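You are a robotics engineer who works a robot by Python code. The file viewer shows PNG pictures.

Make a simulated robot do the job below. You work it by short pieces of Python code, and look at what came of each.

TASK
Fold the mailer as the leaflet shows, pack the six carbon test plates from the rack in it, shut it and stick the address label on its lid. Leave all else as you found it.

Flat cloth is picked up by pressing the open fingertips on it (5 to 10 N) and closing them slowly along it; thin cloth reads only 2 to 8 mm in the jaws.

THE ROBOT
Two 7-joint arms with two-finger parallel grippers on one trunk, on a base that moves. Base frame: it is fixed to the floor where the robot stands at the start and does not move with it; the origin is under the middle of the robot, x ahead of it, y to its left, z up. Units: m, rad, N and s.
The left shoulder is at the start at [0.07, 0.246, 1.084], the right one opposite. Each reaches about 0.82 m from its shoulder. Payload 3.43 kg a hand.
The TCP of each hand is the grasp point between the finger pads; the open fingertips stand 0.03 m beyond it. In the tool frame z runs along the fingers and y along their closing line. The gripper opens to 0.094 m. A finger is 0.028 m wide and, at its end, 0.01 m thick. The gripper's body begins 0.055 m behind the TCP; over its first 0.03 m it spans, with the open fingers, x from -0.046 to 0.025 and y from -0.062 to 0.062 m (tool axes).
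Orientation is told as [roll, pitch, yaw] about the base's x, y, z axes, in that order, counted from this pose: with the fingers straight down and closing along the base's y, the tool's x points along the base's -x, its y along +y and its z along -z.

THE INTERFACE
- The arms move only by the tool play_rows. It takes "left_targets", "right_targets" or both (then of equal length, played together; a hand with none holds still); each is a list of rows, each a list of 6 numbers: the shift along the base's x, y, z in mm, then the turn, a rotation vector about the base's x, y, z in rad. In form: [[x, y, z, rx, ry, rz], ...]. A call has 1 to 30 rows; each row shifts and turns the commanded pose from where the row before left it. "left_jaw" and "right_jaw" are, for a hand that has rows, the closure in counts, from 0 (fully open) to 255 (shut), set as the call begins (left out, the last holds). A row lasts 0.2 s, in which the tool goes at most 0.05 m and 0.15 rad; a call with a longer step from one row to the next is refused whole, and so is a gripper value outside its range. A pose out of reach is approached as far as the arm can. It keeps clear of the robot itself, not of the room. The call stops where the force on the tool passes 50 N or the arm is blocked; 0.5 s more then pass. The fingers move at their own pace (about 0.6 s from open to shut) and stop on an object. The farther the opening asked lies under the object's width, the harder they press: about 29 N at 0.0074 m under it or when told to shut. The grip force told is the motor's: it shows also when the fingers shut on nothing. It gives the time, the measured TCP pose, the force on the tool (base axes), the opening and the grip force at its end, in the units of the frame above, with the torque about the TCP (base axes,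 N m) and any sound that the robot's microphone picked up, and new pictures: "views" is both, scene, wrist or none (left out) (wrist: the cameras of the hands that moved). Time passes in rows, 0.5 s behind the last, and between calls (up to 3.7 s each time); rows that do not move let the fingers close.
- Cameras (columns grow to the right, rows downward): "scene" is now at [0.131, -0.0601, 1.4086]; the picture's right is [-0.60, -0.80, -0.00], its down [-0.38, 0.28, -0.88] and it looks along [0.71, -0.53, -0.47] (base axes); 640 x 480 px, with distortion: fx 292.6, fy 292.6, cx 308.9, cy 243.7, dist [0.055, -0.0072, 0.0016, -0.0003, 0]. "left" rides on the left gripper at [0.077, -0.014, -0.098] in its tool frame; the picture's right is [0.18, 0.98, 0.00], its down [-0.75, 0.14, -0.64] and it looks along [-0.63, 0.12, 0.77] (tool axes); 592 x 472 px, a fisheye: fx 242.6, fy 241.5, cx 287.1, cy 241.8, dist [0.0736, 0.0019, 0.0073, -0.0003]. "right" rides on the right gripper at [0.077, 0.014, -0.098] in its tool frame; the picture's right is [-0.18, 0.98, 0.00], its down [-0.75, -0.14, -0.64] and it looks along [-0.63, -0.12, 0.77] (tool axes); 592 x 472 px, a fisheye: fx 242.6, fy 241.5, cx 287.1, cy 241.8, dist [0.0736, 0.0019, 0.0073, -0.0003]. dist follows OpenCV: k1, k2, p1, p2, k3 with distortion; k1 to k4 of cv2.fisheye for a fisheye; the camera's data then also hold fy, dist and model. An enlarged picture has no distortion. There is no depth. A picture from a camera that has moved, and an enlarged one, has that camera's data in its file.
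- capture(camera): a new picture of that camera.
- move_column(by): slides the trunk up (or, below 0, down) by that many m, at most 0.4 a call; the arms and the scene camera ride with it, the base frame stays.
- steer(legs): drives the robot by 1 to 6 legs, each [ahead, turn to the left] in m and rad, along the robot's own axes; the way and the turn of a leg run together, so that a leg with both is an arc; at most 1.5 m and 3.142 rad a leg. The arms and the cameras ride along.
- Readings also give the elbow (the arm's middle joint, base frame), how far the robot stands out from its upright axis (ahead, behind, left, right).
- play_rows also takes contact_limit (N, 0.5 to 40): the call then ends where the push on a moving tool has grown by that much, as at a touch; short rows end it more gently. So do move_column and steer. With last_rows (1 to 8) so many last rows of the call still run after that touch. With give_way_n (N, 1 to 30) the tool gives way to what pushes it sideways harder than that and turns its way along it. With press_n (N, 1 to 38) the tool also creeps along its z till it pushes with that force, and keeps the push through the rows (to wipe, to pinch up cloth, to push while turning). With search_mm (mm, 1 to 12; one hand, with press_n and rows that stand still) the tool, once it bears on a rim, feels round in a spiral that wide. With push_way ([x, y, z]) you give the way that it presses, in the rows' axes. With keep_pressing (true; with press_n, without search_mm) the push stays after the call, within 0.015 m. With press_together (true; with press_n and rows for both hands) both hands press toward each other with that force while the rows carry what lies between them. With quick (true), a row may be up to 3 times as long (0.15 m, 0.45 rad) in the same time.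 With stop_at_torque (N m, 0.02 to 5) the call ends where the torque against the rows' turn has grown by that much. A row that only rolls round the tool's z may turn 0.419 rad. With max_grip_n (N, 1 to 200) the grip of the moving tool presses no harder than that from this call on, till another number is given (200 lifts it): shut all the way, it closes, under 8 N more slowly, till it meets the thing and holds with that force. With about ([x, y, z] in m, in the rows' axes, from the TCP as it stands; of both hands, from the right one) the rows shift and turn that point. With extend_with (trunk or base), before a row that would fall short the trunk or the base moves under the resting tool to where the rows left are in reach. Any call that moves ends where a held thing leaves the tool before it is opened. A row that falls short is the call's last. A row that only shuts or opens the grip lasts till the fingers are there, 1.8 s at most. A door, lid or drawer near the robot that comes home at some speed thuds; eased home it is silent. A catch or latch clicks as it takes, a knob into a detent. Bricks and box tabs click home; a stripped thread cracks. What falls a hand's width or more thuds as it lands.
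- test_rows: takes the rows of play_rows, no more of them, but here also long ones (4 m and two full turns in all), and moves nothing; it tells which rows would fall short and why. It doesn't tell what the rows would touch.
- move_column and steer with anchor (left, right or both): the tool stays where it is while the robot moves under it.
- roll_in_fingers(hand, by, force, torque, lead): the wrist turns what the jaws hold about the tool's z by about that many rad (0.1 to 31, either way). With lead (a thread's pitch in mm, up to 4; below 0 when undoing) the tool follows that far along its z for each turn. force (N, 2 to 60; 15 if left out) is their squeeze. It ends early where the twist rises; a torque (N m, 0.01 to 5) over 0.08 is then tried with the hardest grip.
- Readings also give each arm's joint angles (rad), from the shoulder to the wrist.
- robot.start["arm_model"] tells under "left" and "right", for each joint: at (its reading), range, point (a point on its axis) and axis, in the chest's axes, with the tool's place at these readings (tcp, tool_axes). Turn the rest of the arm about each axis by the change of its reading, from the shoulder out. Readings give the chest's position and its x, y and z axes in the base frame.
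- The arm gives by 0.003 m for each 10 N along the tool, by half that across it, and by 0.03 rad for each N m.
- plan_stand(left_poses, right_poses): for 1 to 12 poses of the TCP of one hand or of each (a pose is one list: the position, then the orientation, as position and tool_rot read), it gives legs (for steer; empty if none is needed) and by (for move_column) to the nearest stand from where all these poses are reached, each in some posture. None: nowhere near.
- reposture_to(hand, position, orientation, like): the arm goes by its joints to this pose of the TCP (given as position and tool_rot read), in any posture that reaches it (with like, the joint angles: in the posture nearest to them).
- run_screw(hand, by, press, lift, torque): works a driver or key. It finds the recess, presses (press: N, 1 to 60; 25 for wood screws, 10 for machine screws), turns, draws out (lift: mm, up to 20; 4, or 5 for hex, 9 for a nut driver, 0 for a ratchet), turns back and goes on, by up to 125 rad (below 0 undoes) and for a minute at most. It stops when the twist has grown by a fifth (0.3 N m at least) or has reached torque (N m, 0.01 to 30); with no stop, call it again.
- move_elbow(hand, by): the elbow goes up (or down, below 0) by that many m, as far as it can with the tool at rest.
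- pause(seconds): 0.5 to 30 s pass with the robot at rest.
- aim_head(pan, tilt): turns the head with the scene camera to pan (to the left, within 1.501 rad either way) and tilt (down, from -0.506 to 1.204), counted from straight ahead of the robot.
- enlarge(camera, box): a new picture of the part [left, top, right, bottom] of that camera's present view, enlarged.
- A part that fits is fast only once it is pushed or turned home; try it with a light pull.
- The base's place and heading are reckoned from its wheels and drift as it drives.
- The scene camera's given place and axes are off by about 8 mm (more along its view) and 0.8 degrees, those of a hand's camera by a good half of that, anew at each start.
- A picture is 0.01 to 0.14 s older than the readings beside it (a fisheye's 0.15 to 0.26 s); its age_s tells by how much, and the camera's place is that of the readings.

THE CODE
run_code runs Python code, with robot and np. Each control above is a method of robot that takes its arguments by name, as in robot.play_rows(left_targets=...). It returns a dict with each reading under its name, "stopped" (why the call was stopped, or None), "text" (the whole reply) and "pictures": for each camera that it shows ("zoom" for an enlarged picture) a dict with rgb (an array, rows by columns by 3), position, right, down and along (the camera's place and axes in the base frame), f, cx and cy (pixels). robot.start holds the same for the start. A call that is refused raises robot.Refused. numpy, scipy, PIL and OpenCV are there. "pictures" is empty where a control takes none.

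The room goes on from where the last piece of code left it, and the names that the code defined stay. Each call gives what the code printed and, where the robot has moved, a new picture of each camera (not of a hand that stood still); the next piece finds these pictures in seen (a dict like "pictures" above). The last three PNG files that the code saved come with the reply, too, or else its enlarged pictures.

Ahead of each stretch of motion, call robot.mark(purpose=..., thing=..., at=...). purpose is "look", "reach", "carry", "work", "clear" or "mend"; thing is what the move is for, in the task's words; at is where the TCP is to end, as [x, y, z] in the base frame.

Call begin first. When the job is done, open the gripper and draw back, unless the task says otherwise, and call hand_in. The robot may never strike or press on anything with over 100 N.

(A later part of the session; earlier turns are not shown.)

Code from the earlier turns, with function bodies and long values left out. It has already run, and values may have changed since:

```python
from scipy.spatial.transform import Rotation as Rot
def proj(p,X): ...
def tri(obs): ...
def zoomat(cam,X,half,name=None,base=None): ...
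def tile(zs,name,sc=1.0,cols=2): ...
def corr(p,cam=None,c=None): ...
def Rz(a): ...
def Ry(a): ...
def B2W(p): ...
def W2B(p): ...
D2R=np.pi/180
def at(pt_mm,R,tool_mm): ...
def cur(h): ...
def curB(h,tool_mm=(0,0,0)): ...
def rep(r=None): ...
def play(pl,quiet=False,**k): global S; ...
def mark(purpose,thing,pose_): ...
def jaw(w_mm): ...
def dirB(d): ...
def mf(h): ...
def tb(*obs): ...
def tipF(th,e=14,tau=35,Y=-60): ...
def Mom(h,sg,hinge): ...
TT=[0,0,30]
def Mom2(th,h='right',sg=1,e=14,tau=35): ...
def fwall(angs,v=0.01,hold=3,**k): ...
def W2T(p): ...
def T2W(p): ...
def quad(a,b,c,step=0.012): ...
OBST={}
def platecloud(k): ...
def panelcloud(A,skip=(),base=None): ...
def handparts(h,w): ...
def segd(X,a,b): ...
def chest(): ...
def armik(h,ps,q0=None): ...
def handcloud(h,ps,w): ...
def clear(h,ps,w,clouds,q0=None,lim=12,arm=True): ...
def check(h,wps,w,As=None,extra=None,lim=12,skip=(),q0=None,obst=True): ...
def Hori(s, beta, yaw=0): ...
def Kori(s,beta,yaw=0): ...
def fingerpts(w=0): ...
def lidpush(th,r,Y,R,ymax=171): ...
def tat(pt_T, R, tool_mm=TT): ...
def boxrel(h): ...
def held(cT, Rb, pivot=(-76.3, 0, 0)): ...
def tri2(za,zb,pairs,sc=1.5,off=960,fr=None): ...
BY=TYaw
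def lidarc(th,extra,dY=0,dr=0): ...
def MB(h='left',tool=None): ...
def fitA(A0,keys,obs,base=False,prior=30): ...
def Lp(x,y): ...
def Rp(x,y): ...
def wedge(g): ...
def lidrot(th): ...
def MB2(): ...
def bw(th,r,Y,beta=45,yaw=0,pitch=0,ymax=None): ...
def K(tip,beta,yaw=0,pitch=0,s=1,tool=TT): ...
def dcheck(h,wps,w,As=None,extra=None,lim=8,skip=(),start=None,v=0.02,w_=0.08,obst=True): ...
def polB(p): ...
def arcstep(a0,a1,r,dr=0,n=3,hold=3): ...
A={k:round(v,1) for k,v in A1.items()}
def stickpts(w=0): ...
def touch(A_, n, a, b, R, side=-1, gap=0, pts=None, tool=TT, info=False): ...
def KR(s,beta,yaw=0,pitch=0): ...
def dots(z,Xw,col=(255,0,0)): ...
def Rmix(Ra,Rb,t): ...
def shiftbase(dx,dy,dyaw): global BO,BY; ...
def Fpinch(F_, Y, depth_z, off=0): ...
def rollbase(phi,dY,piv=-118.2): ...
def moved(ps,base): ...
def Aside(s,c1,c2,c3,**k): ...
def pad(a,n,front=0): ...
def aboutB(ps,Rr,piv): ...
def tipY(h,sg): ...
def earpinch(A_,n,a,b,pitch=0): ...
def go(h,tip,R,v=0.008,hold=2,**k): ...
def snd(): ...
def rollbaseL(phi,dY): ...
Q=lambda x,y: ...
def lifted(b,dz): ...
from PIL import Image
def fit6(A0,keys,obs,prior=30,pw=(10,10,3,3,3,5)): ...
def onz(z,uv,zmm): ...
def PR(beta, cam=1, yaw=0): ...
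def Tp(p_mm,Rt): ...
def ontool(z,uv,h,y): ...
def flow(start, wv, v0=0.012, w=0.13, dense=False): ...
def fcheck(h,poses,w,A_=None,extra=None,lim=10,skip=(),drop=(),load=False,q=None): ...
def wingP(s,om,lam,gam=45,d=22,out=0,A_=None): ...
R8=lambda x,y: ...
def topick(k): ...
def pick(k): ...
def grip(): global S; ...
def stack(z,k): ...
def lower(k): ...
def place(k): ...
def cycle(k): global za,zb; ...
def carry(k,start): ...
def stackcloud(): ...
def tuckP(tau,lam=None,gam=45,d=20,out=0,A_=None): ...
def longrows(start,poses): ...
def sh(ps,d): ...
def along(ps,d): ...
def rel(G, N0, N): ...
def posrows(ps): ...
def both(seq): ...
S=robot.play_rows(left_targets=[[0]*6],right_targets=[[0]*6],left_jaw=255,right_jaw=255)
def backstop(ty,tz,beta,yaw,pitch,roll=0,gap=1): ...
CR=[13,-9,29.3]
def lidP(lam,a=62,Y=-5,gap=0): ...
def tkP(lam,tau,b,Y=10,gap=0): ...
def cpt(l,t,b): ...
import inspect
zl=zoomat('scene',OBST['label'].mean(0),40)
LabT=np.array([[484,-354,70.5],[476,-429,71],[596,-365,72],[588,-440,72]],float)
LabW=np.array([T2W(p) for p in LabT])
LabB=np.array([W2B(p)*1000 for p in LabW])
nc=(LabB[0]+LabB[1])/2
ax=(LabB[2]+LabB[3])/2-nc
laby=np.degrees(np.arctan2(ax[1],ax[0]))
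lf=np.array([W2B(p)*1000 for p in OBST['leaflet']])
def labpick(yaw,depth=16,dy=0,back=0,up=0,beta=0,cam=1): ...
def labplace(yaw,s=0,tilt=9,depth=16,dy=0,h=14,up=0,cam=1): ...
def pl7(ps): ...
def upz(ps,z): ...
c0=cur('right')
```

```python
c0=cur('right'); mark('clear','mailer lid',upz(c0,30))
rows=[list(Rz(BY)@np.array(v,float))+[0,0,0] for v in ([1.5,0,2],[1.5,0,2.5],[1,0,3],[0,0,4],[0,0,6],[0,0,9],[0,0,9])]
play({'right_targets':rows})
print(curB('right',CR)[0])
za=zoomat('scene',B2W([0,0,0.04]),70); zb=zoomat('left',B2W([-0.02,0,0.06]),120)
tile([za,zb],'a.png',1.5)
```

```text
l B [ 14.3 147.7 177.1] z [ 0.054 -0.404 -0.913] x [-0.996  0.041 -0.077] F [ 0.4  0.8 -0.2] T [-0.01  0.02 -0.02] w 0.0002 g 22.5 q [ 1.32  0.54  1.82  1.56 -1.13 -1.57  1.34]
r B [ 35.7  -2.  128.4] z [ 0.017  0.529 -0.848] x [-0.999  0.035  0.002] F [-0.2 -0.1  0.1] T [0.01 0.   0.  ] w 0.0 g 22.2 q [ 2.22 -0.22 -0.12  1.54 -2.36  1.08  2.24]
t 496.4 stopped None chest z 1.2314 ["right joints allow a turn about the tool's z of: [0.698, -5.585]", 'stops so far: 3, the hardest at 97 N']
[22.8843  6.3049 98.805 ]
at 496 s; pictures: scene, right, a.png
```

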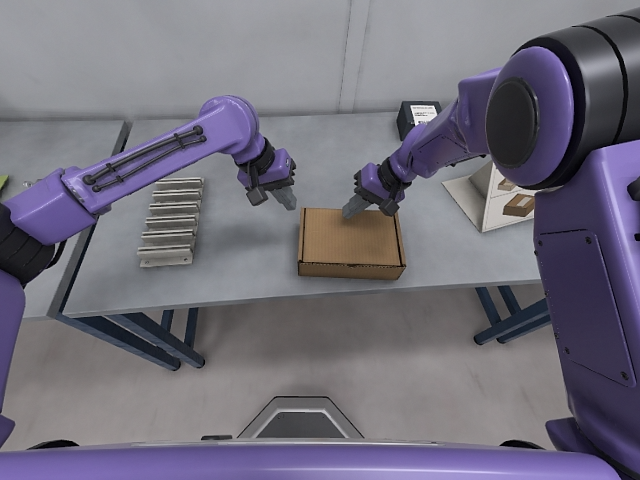

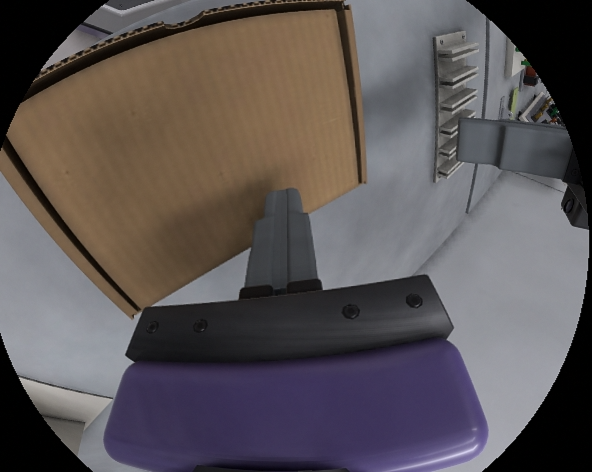

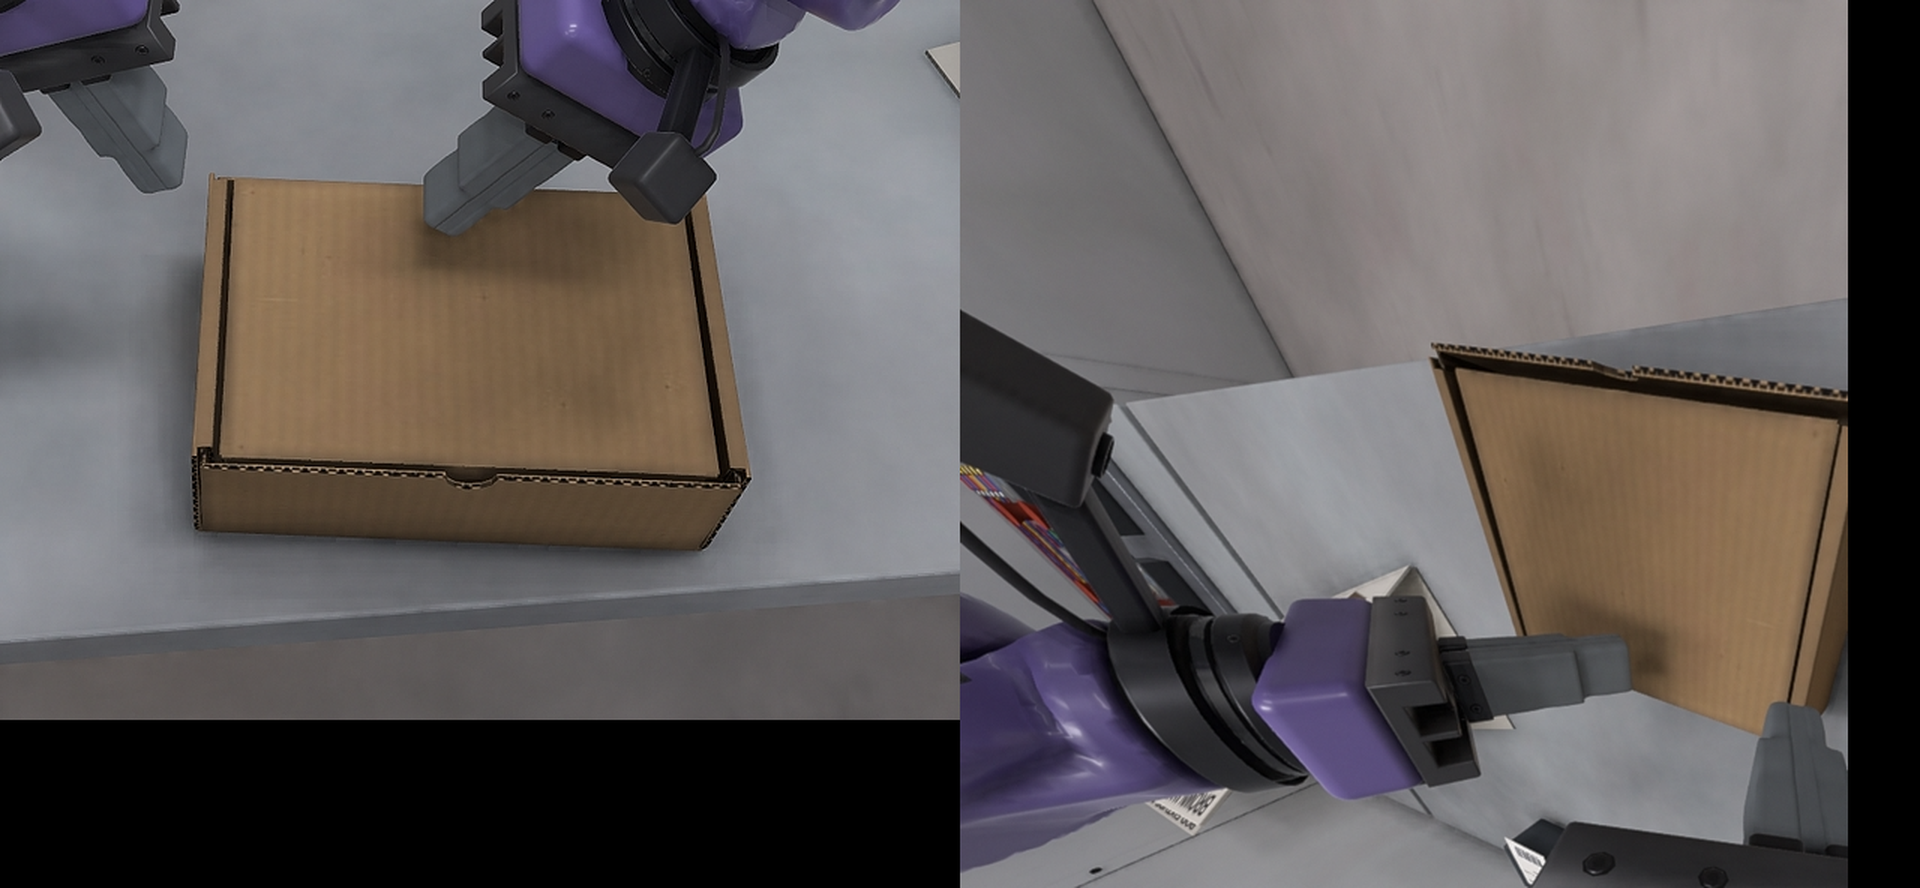

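```python
za0,zb0=za,zb
tri2(za,zb,[((221,457),(1836,425)),((719,475),(1456,368))])
for d in (0,20,40,60):
    c0=cur('right'); yaw=-8
    seq=[labpick(yaw,back=80,up=60),labpick(yaw,back=50),labpick(yaw),labpick(yaw,back=30,up=50)]
    seq=[upz(c0,50)]+[sh(p,-145) for p in seq]+[sh(p,-d) for p in [labplace(yaw,0,up=50),labplace(yaw,0),along(labplace(yaw,0),-40),upz(along(labplace(yaw,0),-40),30)]]
    r=robot.test_rows(right_targets=longrows(c0,seq)); print(d,r['text'][:300].replace('\n',' | '))
dp=np.array([W2B(p)*1000 for p in OBST['disp']]); print(dp.min(0),dp.max(0))
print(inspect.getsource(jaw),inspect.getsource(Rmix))
```

```text
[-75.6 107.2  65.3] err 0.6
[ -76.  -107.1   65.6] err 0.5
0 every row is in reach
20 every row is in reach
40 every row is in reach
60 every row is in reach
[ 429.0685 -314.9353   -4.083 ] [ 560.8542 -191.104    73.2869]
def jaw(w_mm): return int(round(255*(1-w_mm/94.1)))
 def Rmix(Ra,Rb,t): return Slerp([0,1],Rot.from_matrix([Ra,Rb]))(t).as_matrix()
at 496 s; pictures: scene
```

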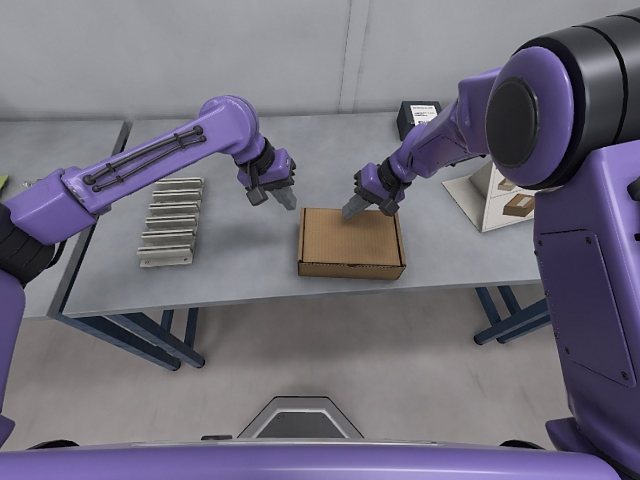

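```python
A.update(lid=92.7,tuck=86)
yawL=-8
pre=labpick(yawL,back=45)
dv=Rz(-0.405)@np.array([0.145,0,0])
for h in ('left','right'):
    c=cur(h); fcheck(h,[(c[0]+dv*t,c[1]) for t in np.linspace(0,1,6)],0,A,lim=25)
mark('reach','address label',(cur('right')[0]+dv,None))
S=robot.steer(legs=[[0.145,0]]); rep(); print(S['robot x, y, heading'])
za=zoomat('scene',B2W([0,0,0.04]),85); zl=zoomat('scene',OBST['label'].mean(0),45)
tile([za,zl],'a.png',1.5)
```

```text
left 6 pts noik 0 q_end [ 1.45 -0.02  1.91  0.41 -1.06 -1.67  0.78] 
right 6 pts noik 1 q_end [ 1.47 -0.06 -0.3   0.08 -2.76  1.63  2.64] 
l B [159.6 151.4 176.5] z [ 0.053 -0.404 -0.913] x [-0.996  0.042 -0.077] F [-0.7  0.1  0.3] T [-0.01 -0.02  0.01] w 0.0002 g 22.5 q [ 1.32  0.54  1.82  1.56 -1.13 -1.56  1.34]
r B [180.4   2.4 129.1] z [ 0.016  0.53  -0.848] x [-0.999  0.034  0.002] F [0.6 0.2 0.1] T [ 0.01 -0.03  0.  ] w 0.0 g 22.7 q [ 2.22 -0.22 -0.12  1.53 -2.36  1.08  2.24]
t 498.5 stopped None chest z 1.2304 ['stops so far: 3, the hardest at 97 N']
[0.3407, 0.0574, -0.41]
at 499 s; pictures: scene, right, left, a.png
```

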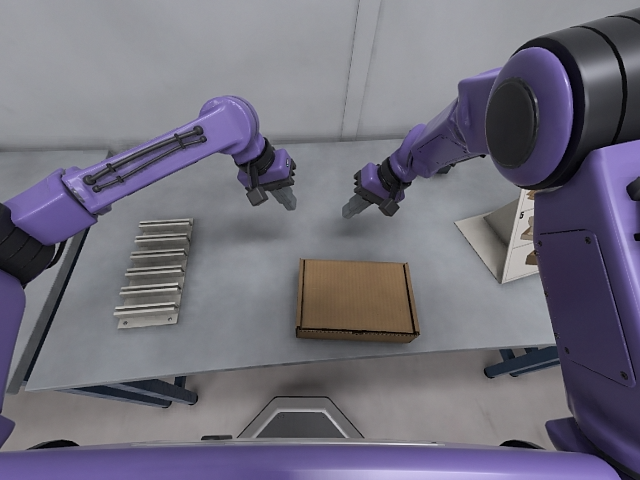

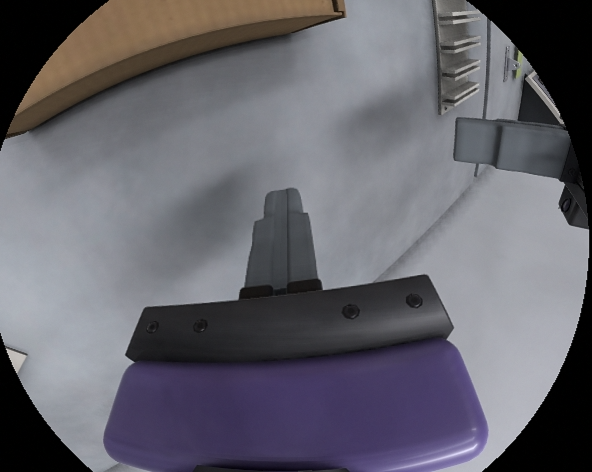

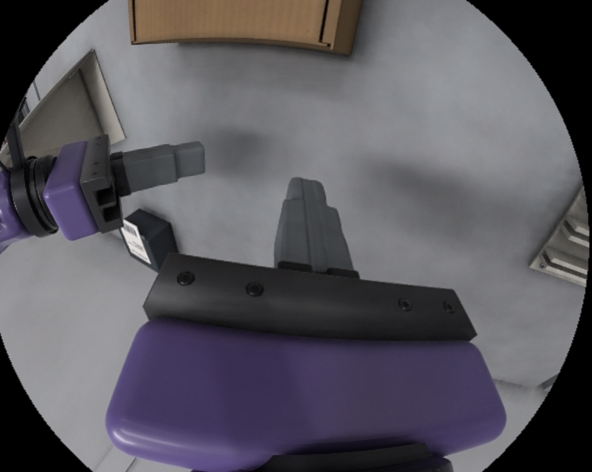

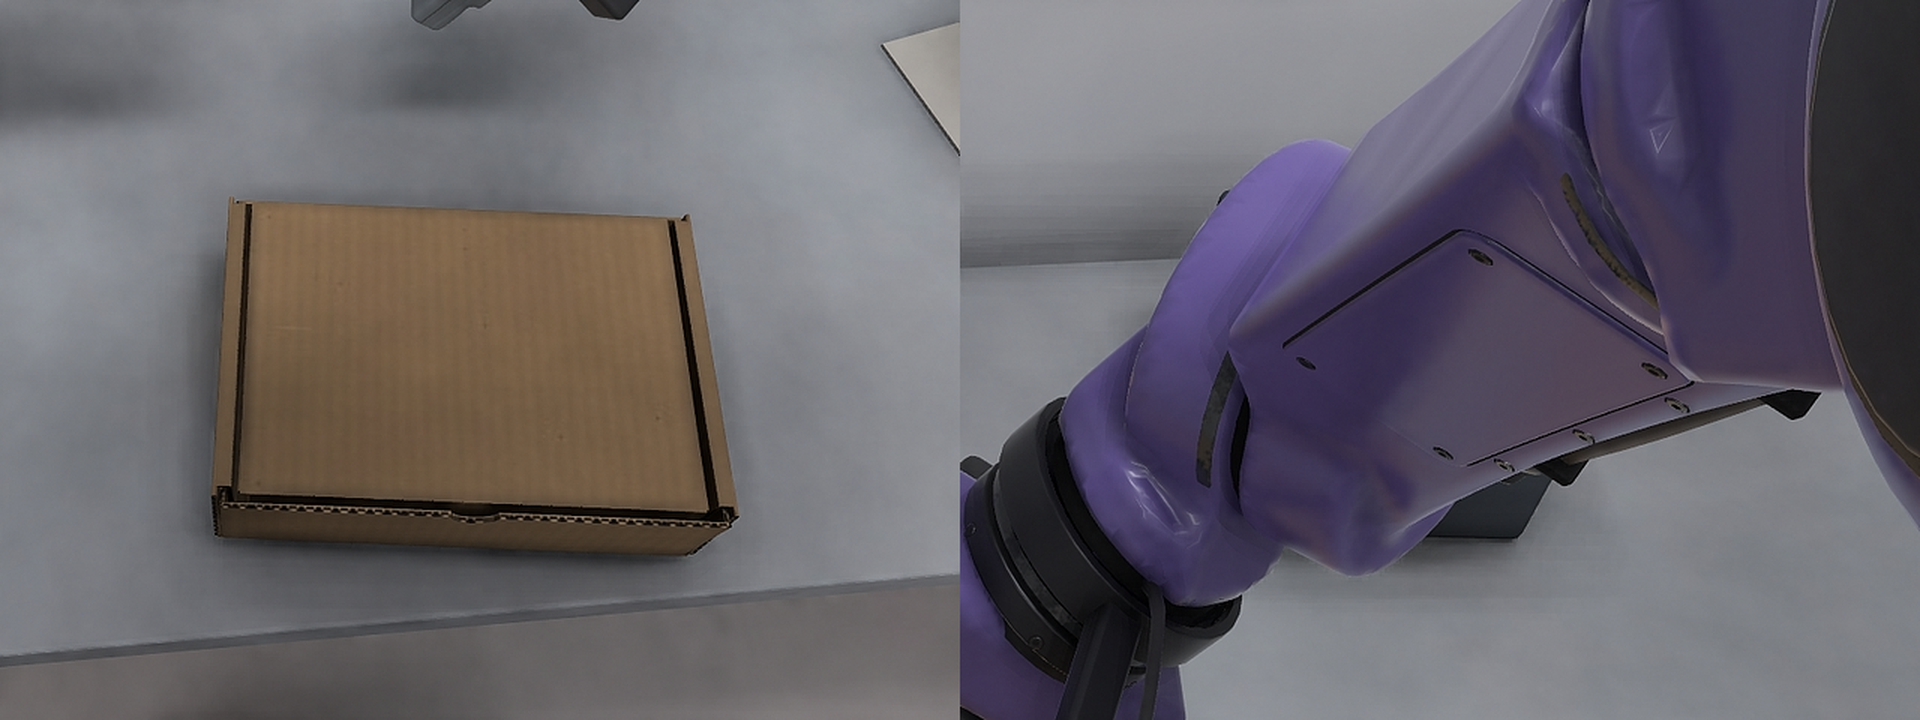

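```python
obs=[(za,Lp(215,535),'base',(-78,119.7,-1.5)),(za,Lp(690,556),'base',(-78,-119.7,-1.5)),
     (za,Lp(212,488),'base',(-77.3,119.7,73.5)),(za,Lp(739,510),'base',(-77.3,-119.7,73.5)),(za,Lp(231,197),'base',(77.3,119.7,73.5)),(za,Lp(690,214),'base',(77.3,-119.7,73.5))]
_,x=fitA(A,[],obs,base=True)
OB_B={k:np.array([W2B(p) for p in v]) for k,v in OBST.items()}
shiftbase(*x[-3:]); OBST.update({k:np.array([B2W(p) for p in v]) for k,v in OB_B.items()})
zll=zoomat('left',OBST['label'].mean(0),45); Image.fromarray(zll['rgb']).resize((1184,1184),Image.LANCZOS).save('a.png'); print(zll['rgb'].shape)
print((proj(corr(zll),np.array([B2W(p/1000) for p in LabB]))+.5)*2)
c0=cur('right'); pre=labpick(yawL,back=45); R0=curB('right')[1]; R1=PR(0,1,yawL+laby)
wv=[(at([245,-85,112],Rmix(R0,R1,0.33),TT),0.04),(at([305,-185,103],Rmix(R0,R1,0.72),TT),0.04),(labpick(yawL,back=58,up=10,beta=3),0.025),(pre,0.01)]
fcheck('right',flow(c0,wv,dense=True),36,A,extra={'lh':handcloud('left',cur('left'),0)},lim=35)
rows=flow(c0,wv); print(len(rows),robot.test_rows(right_targets=rows[:30])['text'])
```

```text
{'dx': -2.8, 'dy': -0.3, 'dyaw': -0.1} res mm [0.2 0.3 0.9 0.9 1.4 0.5]
(592, 592, 3)
[[745.9872 410.3174]
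 [479.2586 289.3041]
 [911.8213 782.7464]
 [679.0069 665.5101]]
right 49 pts noik 0 q_end [ 1.59  0.39  0.26  1.17 -0.62  1.3   1.05] any/table:19@48 tip-/label:32@48 tip+/label:33@48
19 every row is in reach
at 499 s; pictures: scene, a.png
```

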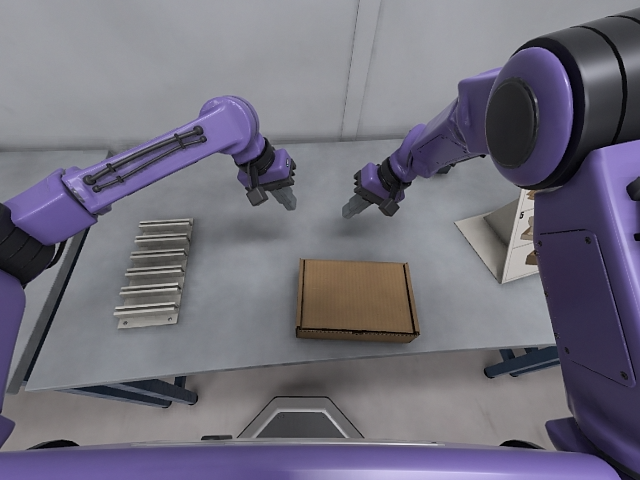

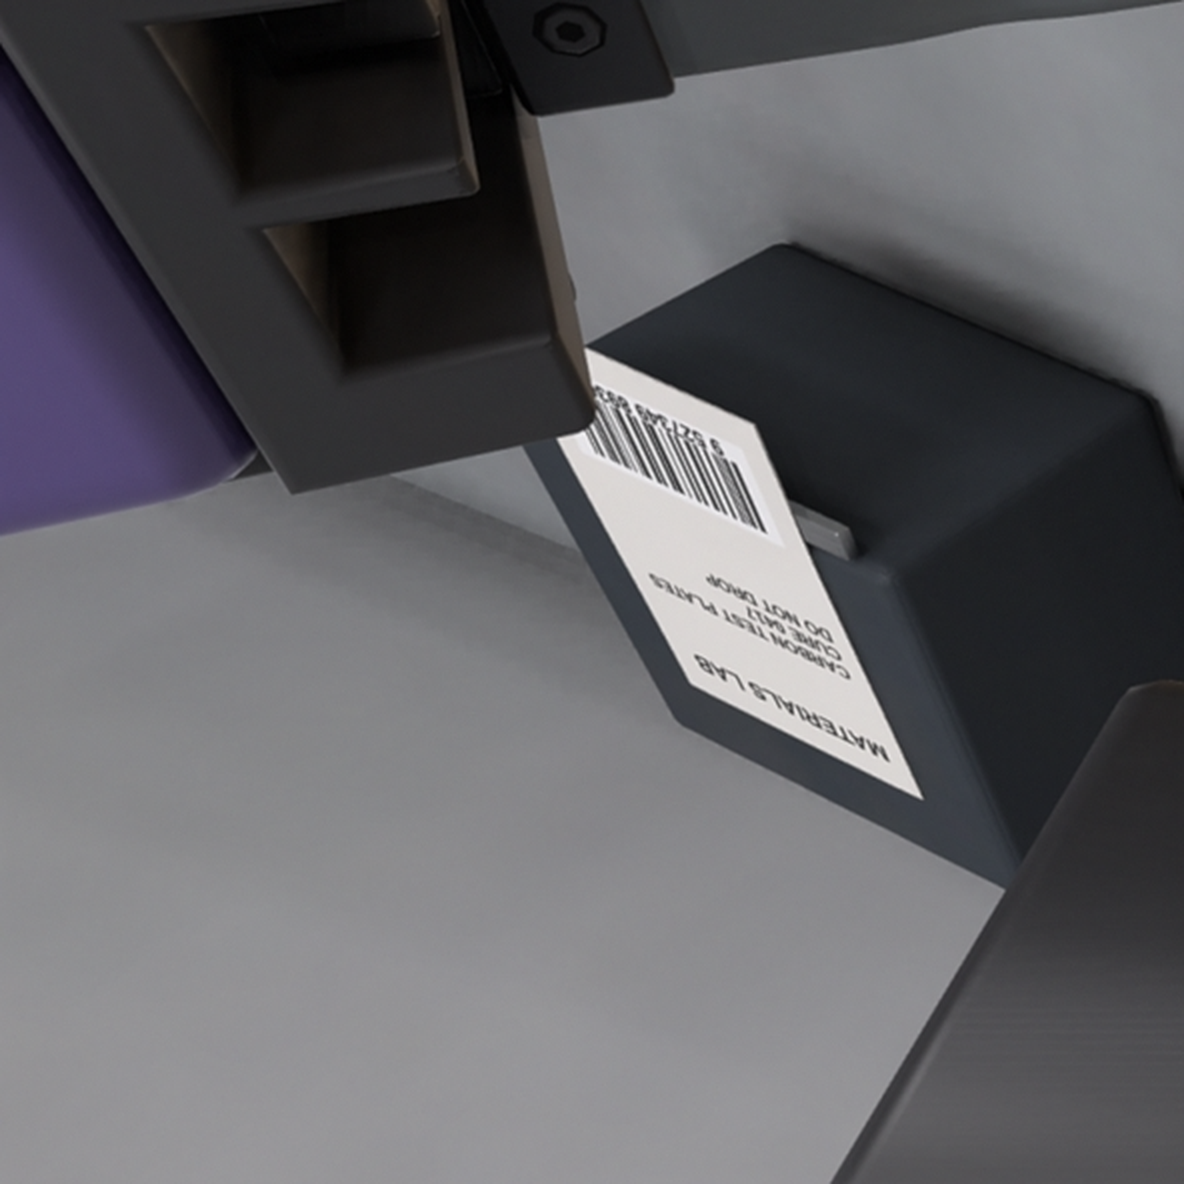

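```python
pre=labpick(yawL,back=42,beta=2,up=0.5)
wv=[(at([245,-85,114],Rmix(R0,R1,0.33),TT),0.04),(at([305,-185,105],Rmix(R0,R1,0.72),TT),0.04),(labpick(yawL,back=58,up=10,beta=5),0.025),(pre,0.008)]
fcheck('right',flow(c0,wv,dense=True),30,A,extra={'lh':handcloud('left',cur('left'),0)},lim=35)
rows=flow(c0,wv); mark('reach','address label',labpick(yawL))
play({'right_targets':rows},right_jaw=jaw(30))
print(curB('right',TT)[0])
lc=B2W((nc+[30,0,0])/1000)
za=zoomat('scene',lc,45); zb=zoomat('right',lc,100); zc=zoomat('left',lc,70)
tile([za,zb],'a.png',1.5); Image.fromarray(zc['rgb']).resize((1184,1184),Image.LANCZOS).save('b.png')
```

```text
right 49 pts noik 0 q_end [ 1.62  0.39  0.25  1.19 -0.59  1.24  1.07] any/table:26@48 tip-/label:28@48 tip+/label:30@48
l B [162.2 152.3 176.4] z [ 0.097  0.142 -0.985] x [-0.994  0.069 -0.087] F [-0.4 -0.2  0.3] T [ 0.02 -0.    0.  ] w 0.0002 g 22.4 q [ 1.33  0.54  1.82  1.56 -1.12 -1.57  1.35]
r B [ 342.1 -245.2   73.5] z [ 0.858 -0.121  0.499] x [0.123 0.992 0.029] F [ 0.1 -0.2 -0.7] T [-0.01 -0.   -0.01] w 0.0297 g 0.1 q [ 1.65  0.4   0.24  1.22 -0.58  1.26  1.06]
t 502.9 stopped None chest z 1.2235 ["right joints allow a turn about the tool's z of: [2.269, -4.363]", 'stops so far: 3, the hardest at 97 N']
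[ 367.7858 -248.8567   88.4845]
at 503 s; pictures: scene, right, a.png, b.png
```

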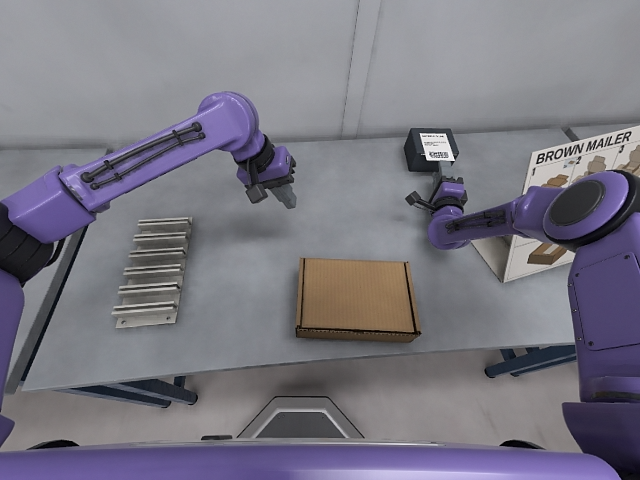

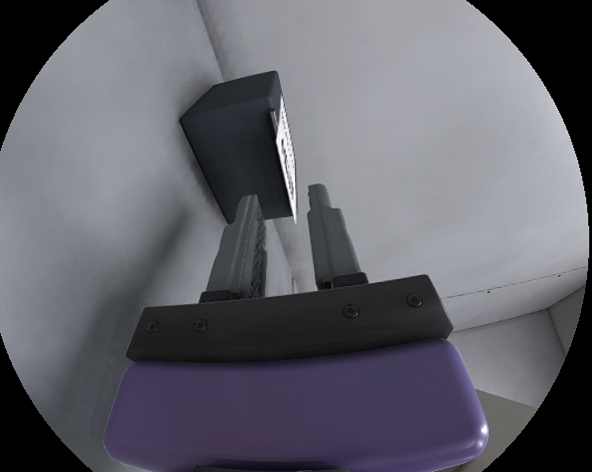

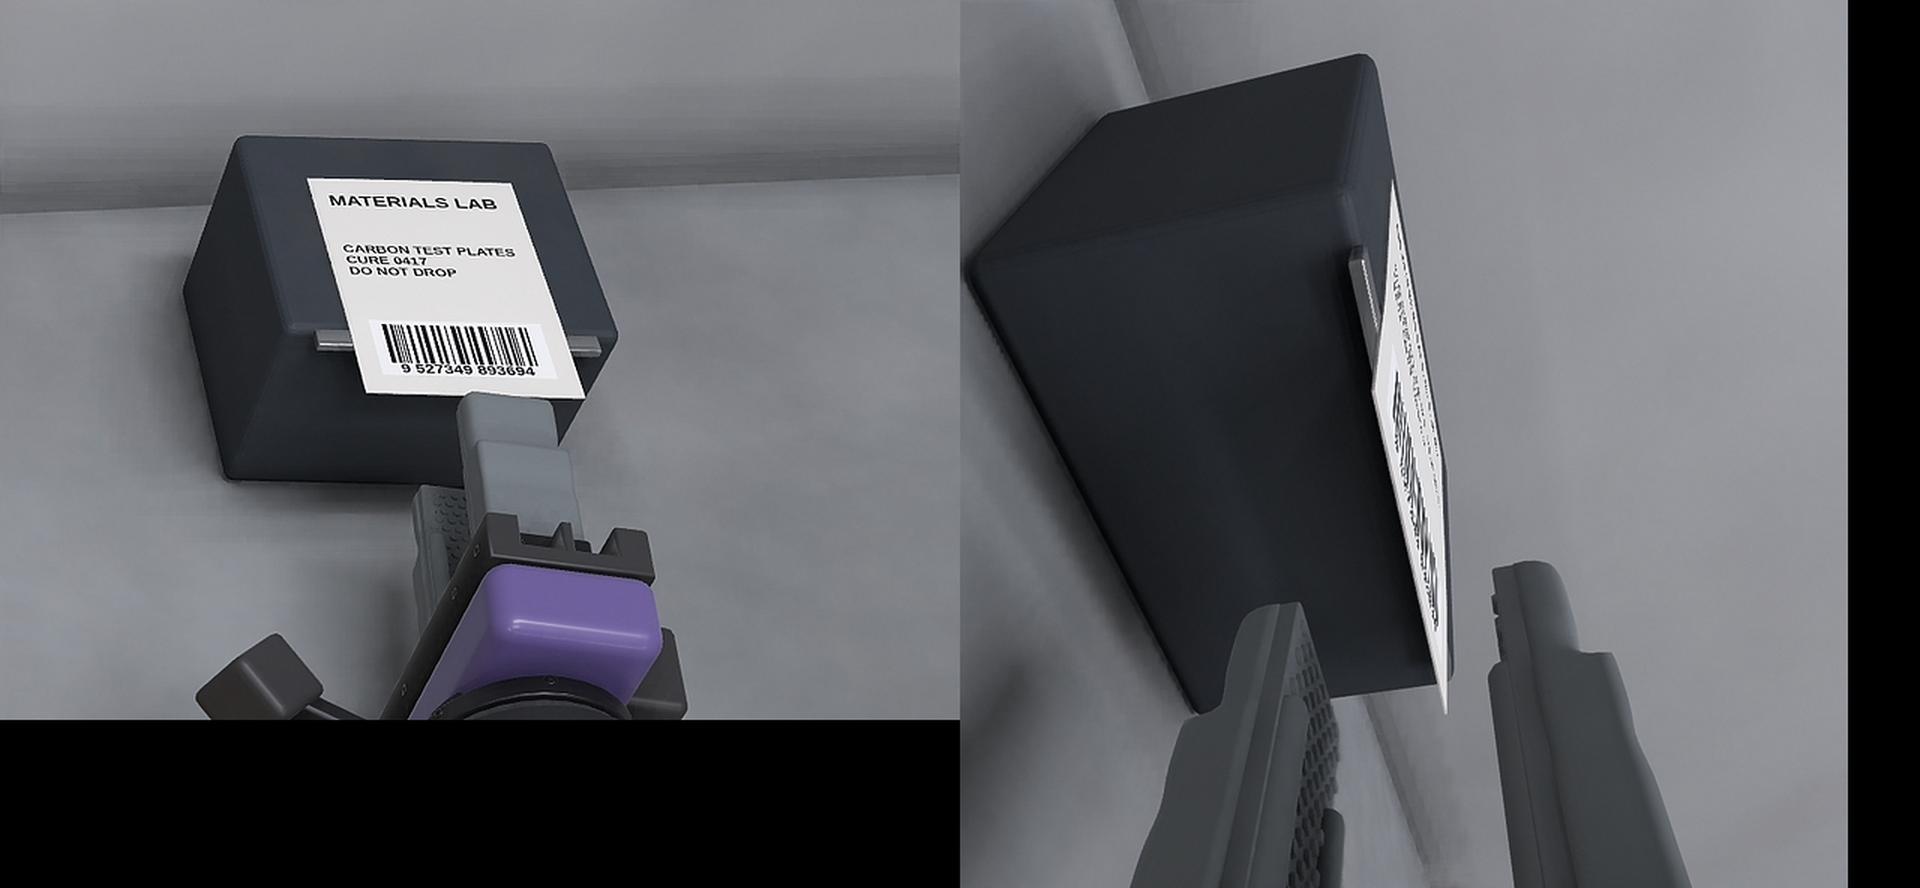

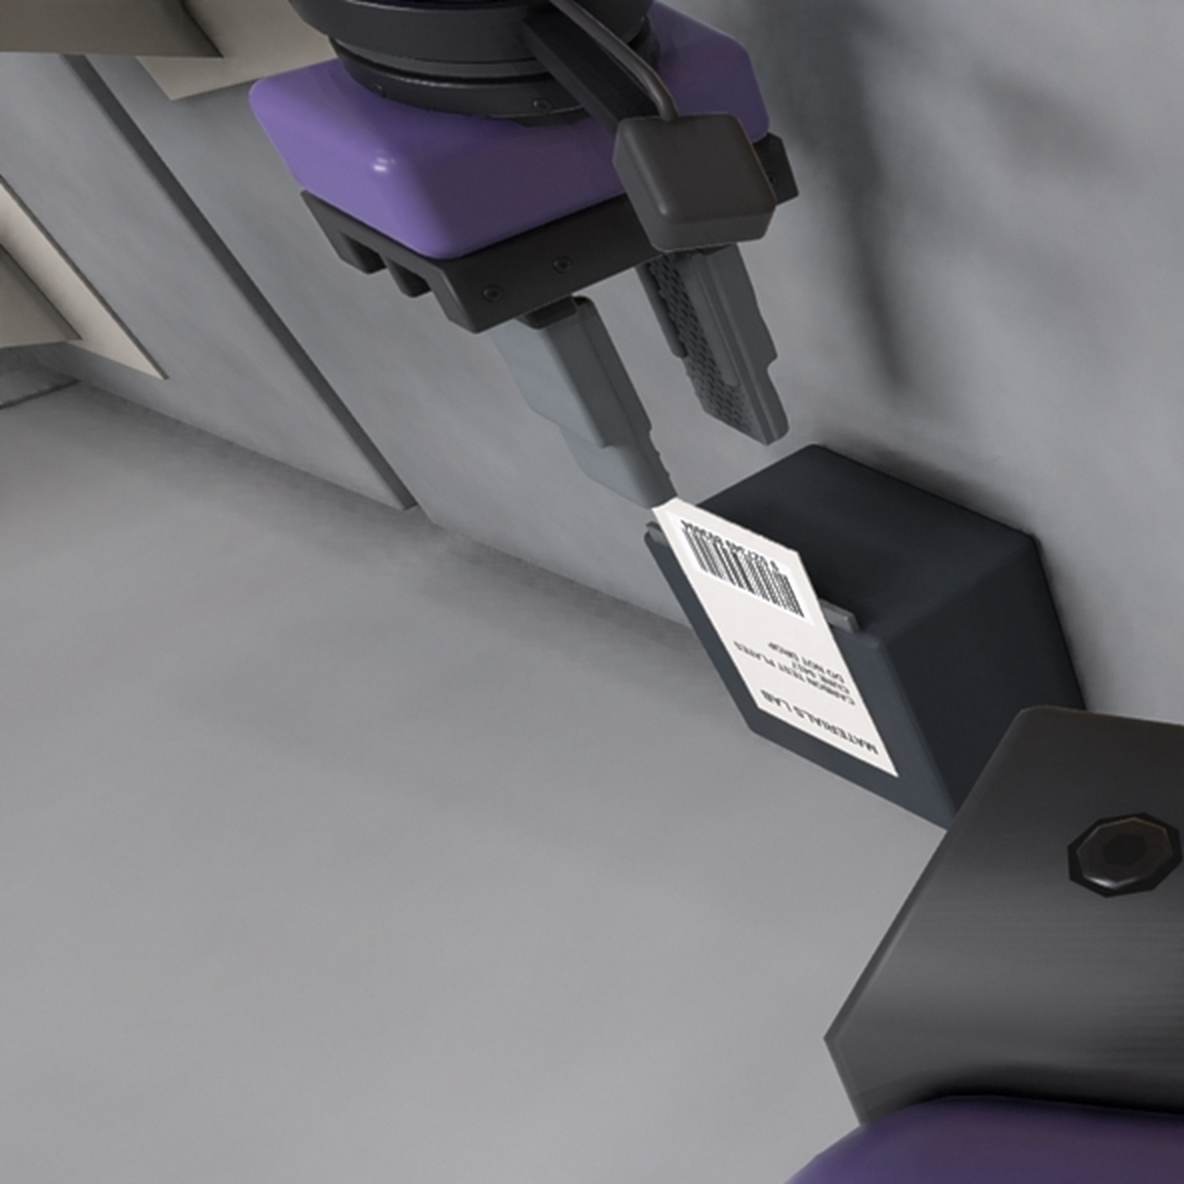

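```python
import types
names=['R0','R1','c0','pre','ax','nc','lc','dv','dp','lf','x','obs','wv','rows','seq','r','ps','q','J','X','Xw','d','s','yaw','zc','zl','h','c','uv','n','zz','f','B_','C_','dw','df','ok']
for k,v in list(globals().items()):
    if isinstance(v,types.FunctionType):
        import dis
        g=set()
        def walk(co):
            for ins in dis.get_instructions(co):
                if ins.opname in('LOAD_GLOBAL','LOAD_NAME'): g.add(ins.argval)
            for cc in co.co_consts:
                if isinstance(cc,types.CodeType): walk(cc)
        if v.__globals__ is globals():
            walk(v.__code__); u=g&set(names)
            if u: print(k,u)
```

```text
rpy2R {'R0'}
R2rpy {'R0'}
labpick {'nc'}
at 503 s; pictures: none, as the robot has not moved
```

```python
R0=np.diag([-1.,1,-1]); rep(); print(curB('right',TT)[0], W2B(pre[0]+pre[1]@[0,0,0.03])*1000)
print('scene+right')
Xl=tri2(za,zb,[((366,393),(1371,390)),((585,398),(1447,713)),((307,179),(1393,180)),((316,347),(1351,262))])
print('3 cams')
for a,b,c in [((366,393),(1371,390),(797,550)),((585,398),(1447,713),None),((307,179),(1393,180),(897,776))]:
    ob=[(corr(za),Lp(*a)),(corr(zb),Rp(*b))]+([(corr(zc),(c[0]/2,c[1]/2))] if c else [])
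    X,e=tri(ob); print(np.round(W2B(X)*1000,1),np.round(np.array(e)*1000,1))
# fingertips as the right camera should see them
p,R=cur('right'); w=S['right_width']*1000
for pt in ([14,w/2,30],[14,-w/2,30],[-14,w/2,30],[-14,-w/2,30]):
    Xw=p+R@np.array(pt)/1000; print(pt,np.round(W2B(Xw)*1000,1),np.round(proj(corr(zb),Xw)[0]*1.5+[960,0]),np.round(proj(corr(za),Xw)[0]*1.5))
```

```text
l B [162.2 152.3 176.4] z [ 0.054 -0.404 -0.913] x [-0.996  0.04  -0.077] F [-0.4 -0.2  0.3] T [ 0.02 -0.    0.  ] w 0.0002 g 22.4 q [ 1.33  0.54  1.82  1.56 -1.12 -1.57  1.35]
r B [ 342.1 -245.2   73.5] z [ 0.992 -0.124 -0.036] x [ 0.124  0.992 -0.002] F [ 0.1 -0.2 -0.7] T [-0.01 -0.   -0.01] w 0.0297 g 0.1 q [ 1.65  0.4   0.24  1.22 -0.58  1.26  1.06]
t 502.9 stopped None chest z 1.2235 ["right joints allow a turn about the tool's z of: [2.269, -4.363]", 'stops so far: 3, the hardest at 97 N']
[ 371.8002 -248.9445   72.4263] [ 372.6112 -248.4959   72.7158]
scene+right
[ 396.8 -212.3   73. ] err 0.5
[ 399.5 -288.2   72.9] err 0.9
[ 508.7 -210.3   74.7] err 0.2
[ 421.2 -200.2   71.2] err 0.1
3 cams
[ 397.8 -212.4   71.7] [0.9 1.2 1.7]
[ 399.5 -288.2   72.9] [0.9 0.9]
[ 511.2 -210.5   73.1] [0.6 1.6 1.8]
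[14, 14.85, 30] [ 374.1 -235.1   87.2] [1485.  580.] [460. 410.]
[14, -14.85, 30] [ 373.  -235.    57.6] [1305.  611.] [427. 478.]
[-14, 14.85, 30] [ 370.6 -262.9   87.3] [1506.  718.] [545. 420.]
[-14, -14.85, 30] [ 369.5 -262.8   57.6] [1346.  743.] [510. 488.]
at 503 s; pictures: none, as the robot has not moved
```

```python
nc=np.array([398.3,-250.3,72.7]); laby=1.6
pk=labpick(yawL,depth=16,beta=1.5)
cs=cur('right'); rows=flow(cs,[(labpick(yawL,back=18,beta=1.7),0.012),(pk,0.004)],v0=0.008)
mark('reach','address label',pk)
play({'right_targets':rows},right_jaw=jaw(16),quiet=True)
print(curB('right',TT)[0],mf('right'),S['stopped'])
zb=zoomat('right',B2W((nc+[12,0,0])/1000),70); za=zoomat('scene',lc,35)
tile([za,zb],'a.png',1.5)
```

```text
[ 415.6857 -248.7263   72.7362] [-0.77 -0.25  1.2 ] None
at 505 s; pictures: scene, right, a.png
```

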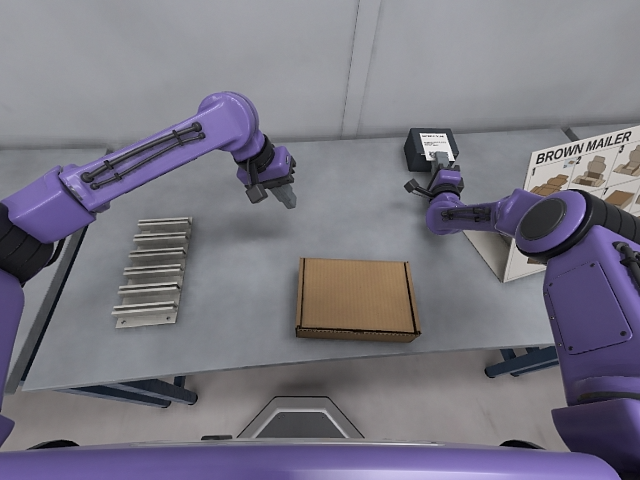

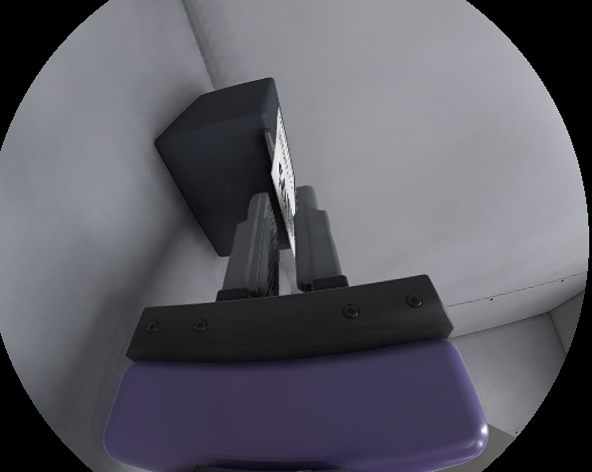

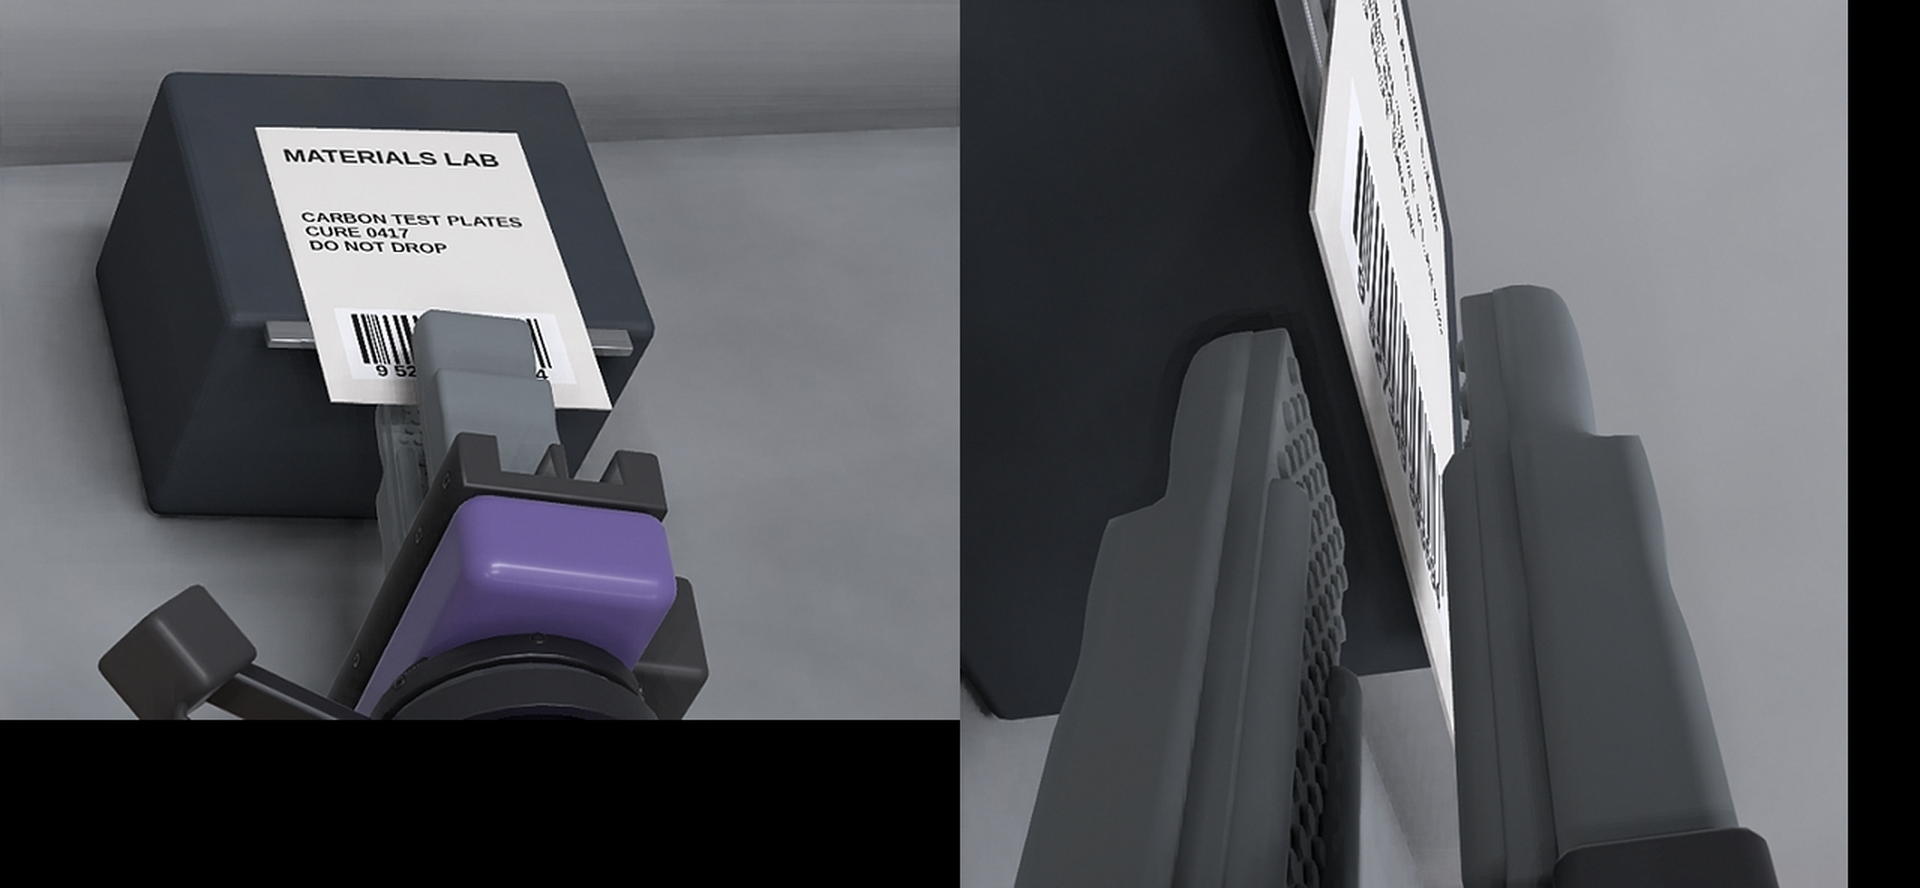

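```python
mark('reach','address label',cur('right'))
play({'right_targets':[[0]*6]},right_jaw=255)
zb=zoomat('right',B2W((nc+[30,0,0])/1000),90); za=zoomat('scene',lc,35)
tile([za,zb],'a.png',1.5)
```

```text
l B [162.1 152.3 176.4] z [ 0.054 -0.404 -0.913] x [-0.996  0.04  -0.077] F [ 1.1  0.1 -0.2] T [ 0.02 -0.01  0.02] w 0.0002 g 22.2 q [ 1.33  0.54  1.82  1.56 -1.12 -1.57  1.35]
r B [ 385.1 -244.9   73.9] z [ 0.993 -0.112 -0.027] x [0.112 0.994 0.   ] F [-0.1 -0.   1.2] T [-0.07 -0.03  0.01] w 0.0 g 29.0 q [ 1.53  0.35  0.29  0.94 -0.54  1.07  1.15]
t 505.1 stopped None chest z 1.2235 ['left_mean force: [0.21, -0.3, 0.1]', 'right_mean force: [-0.31, -0.05, 0.55]', "right joints allow a turn about the tool's z of: [2.094, -5.585]", 'stops so far: 3, the hardest at 97 N']
at 505 s; pictures: scene, right, a.png
```

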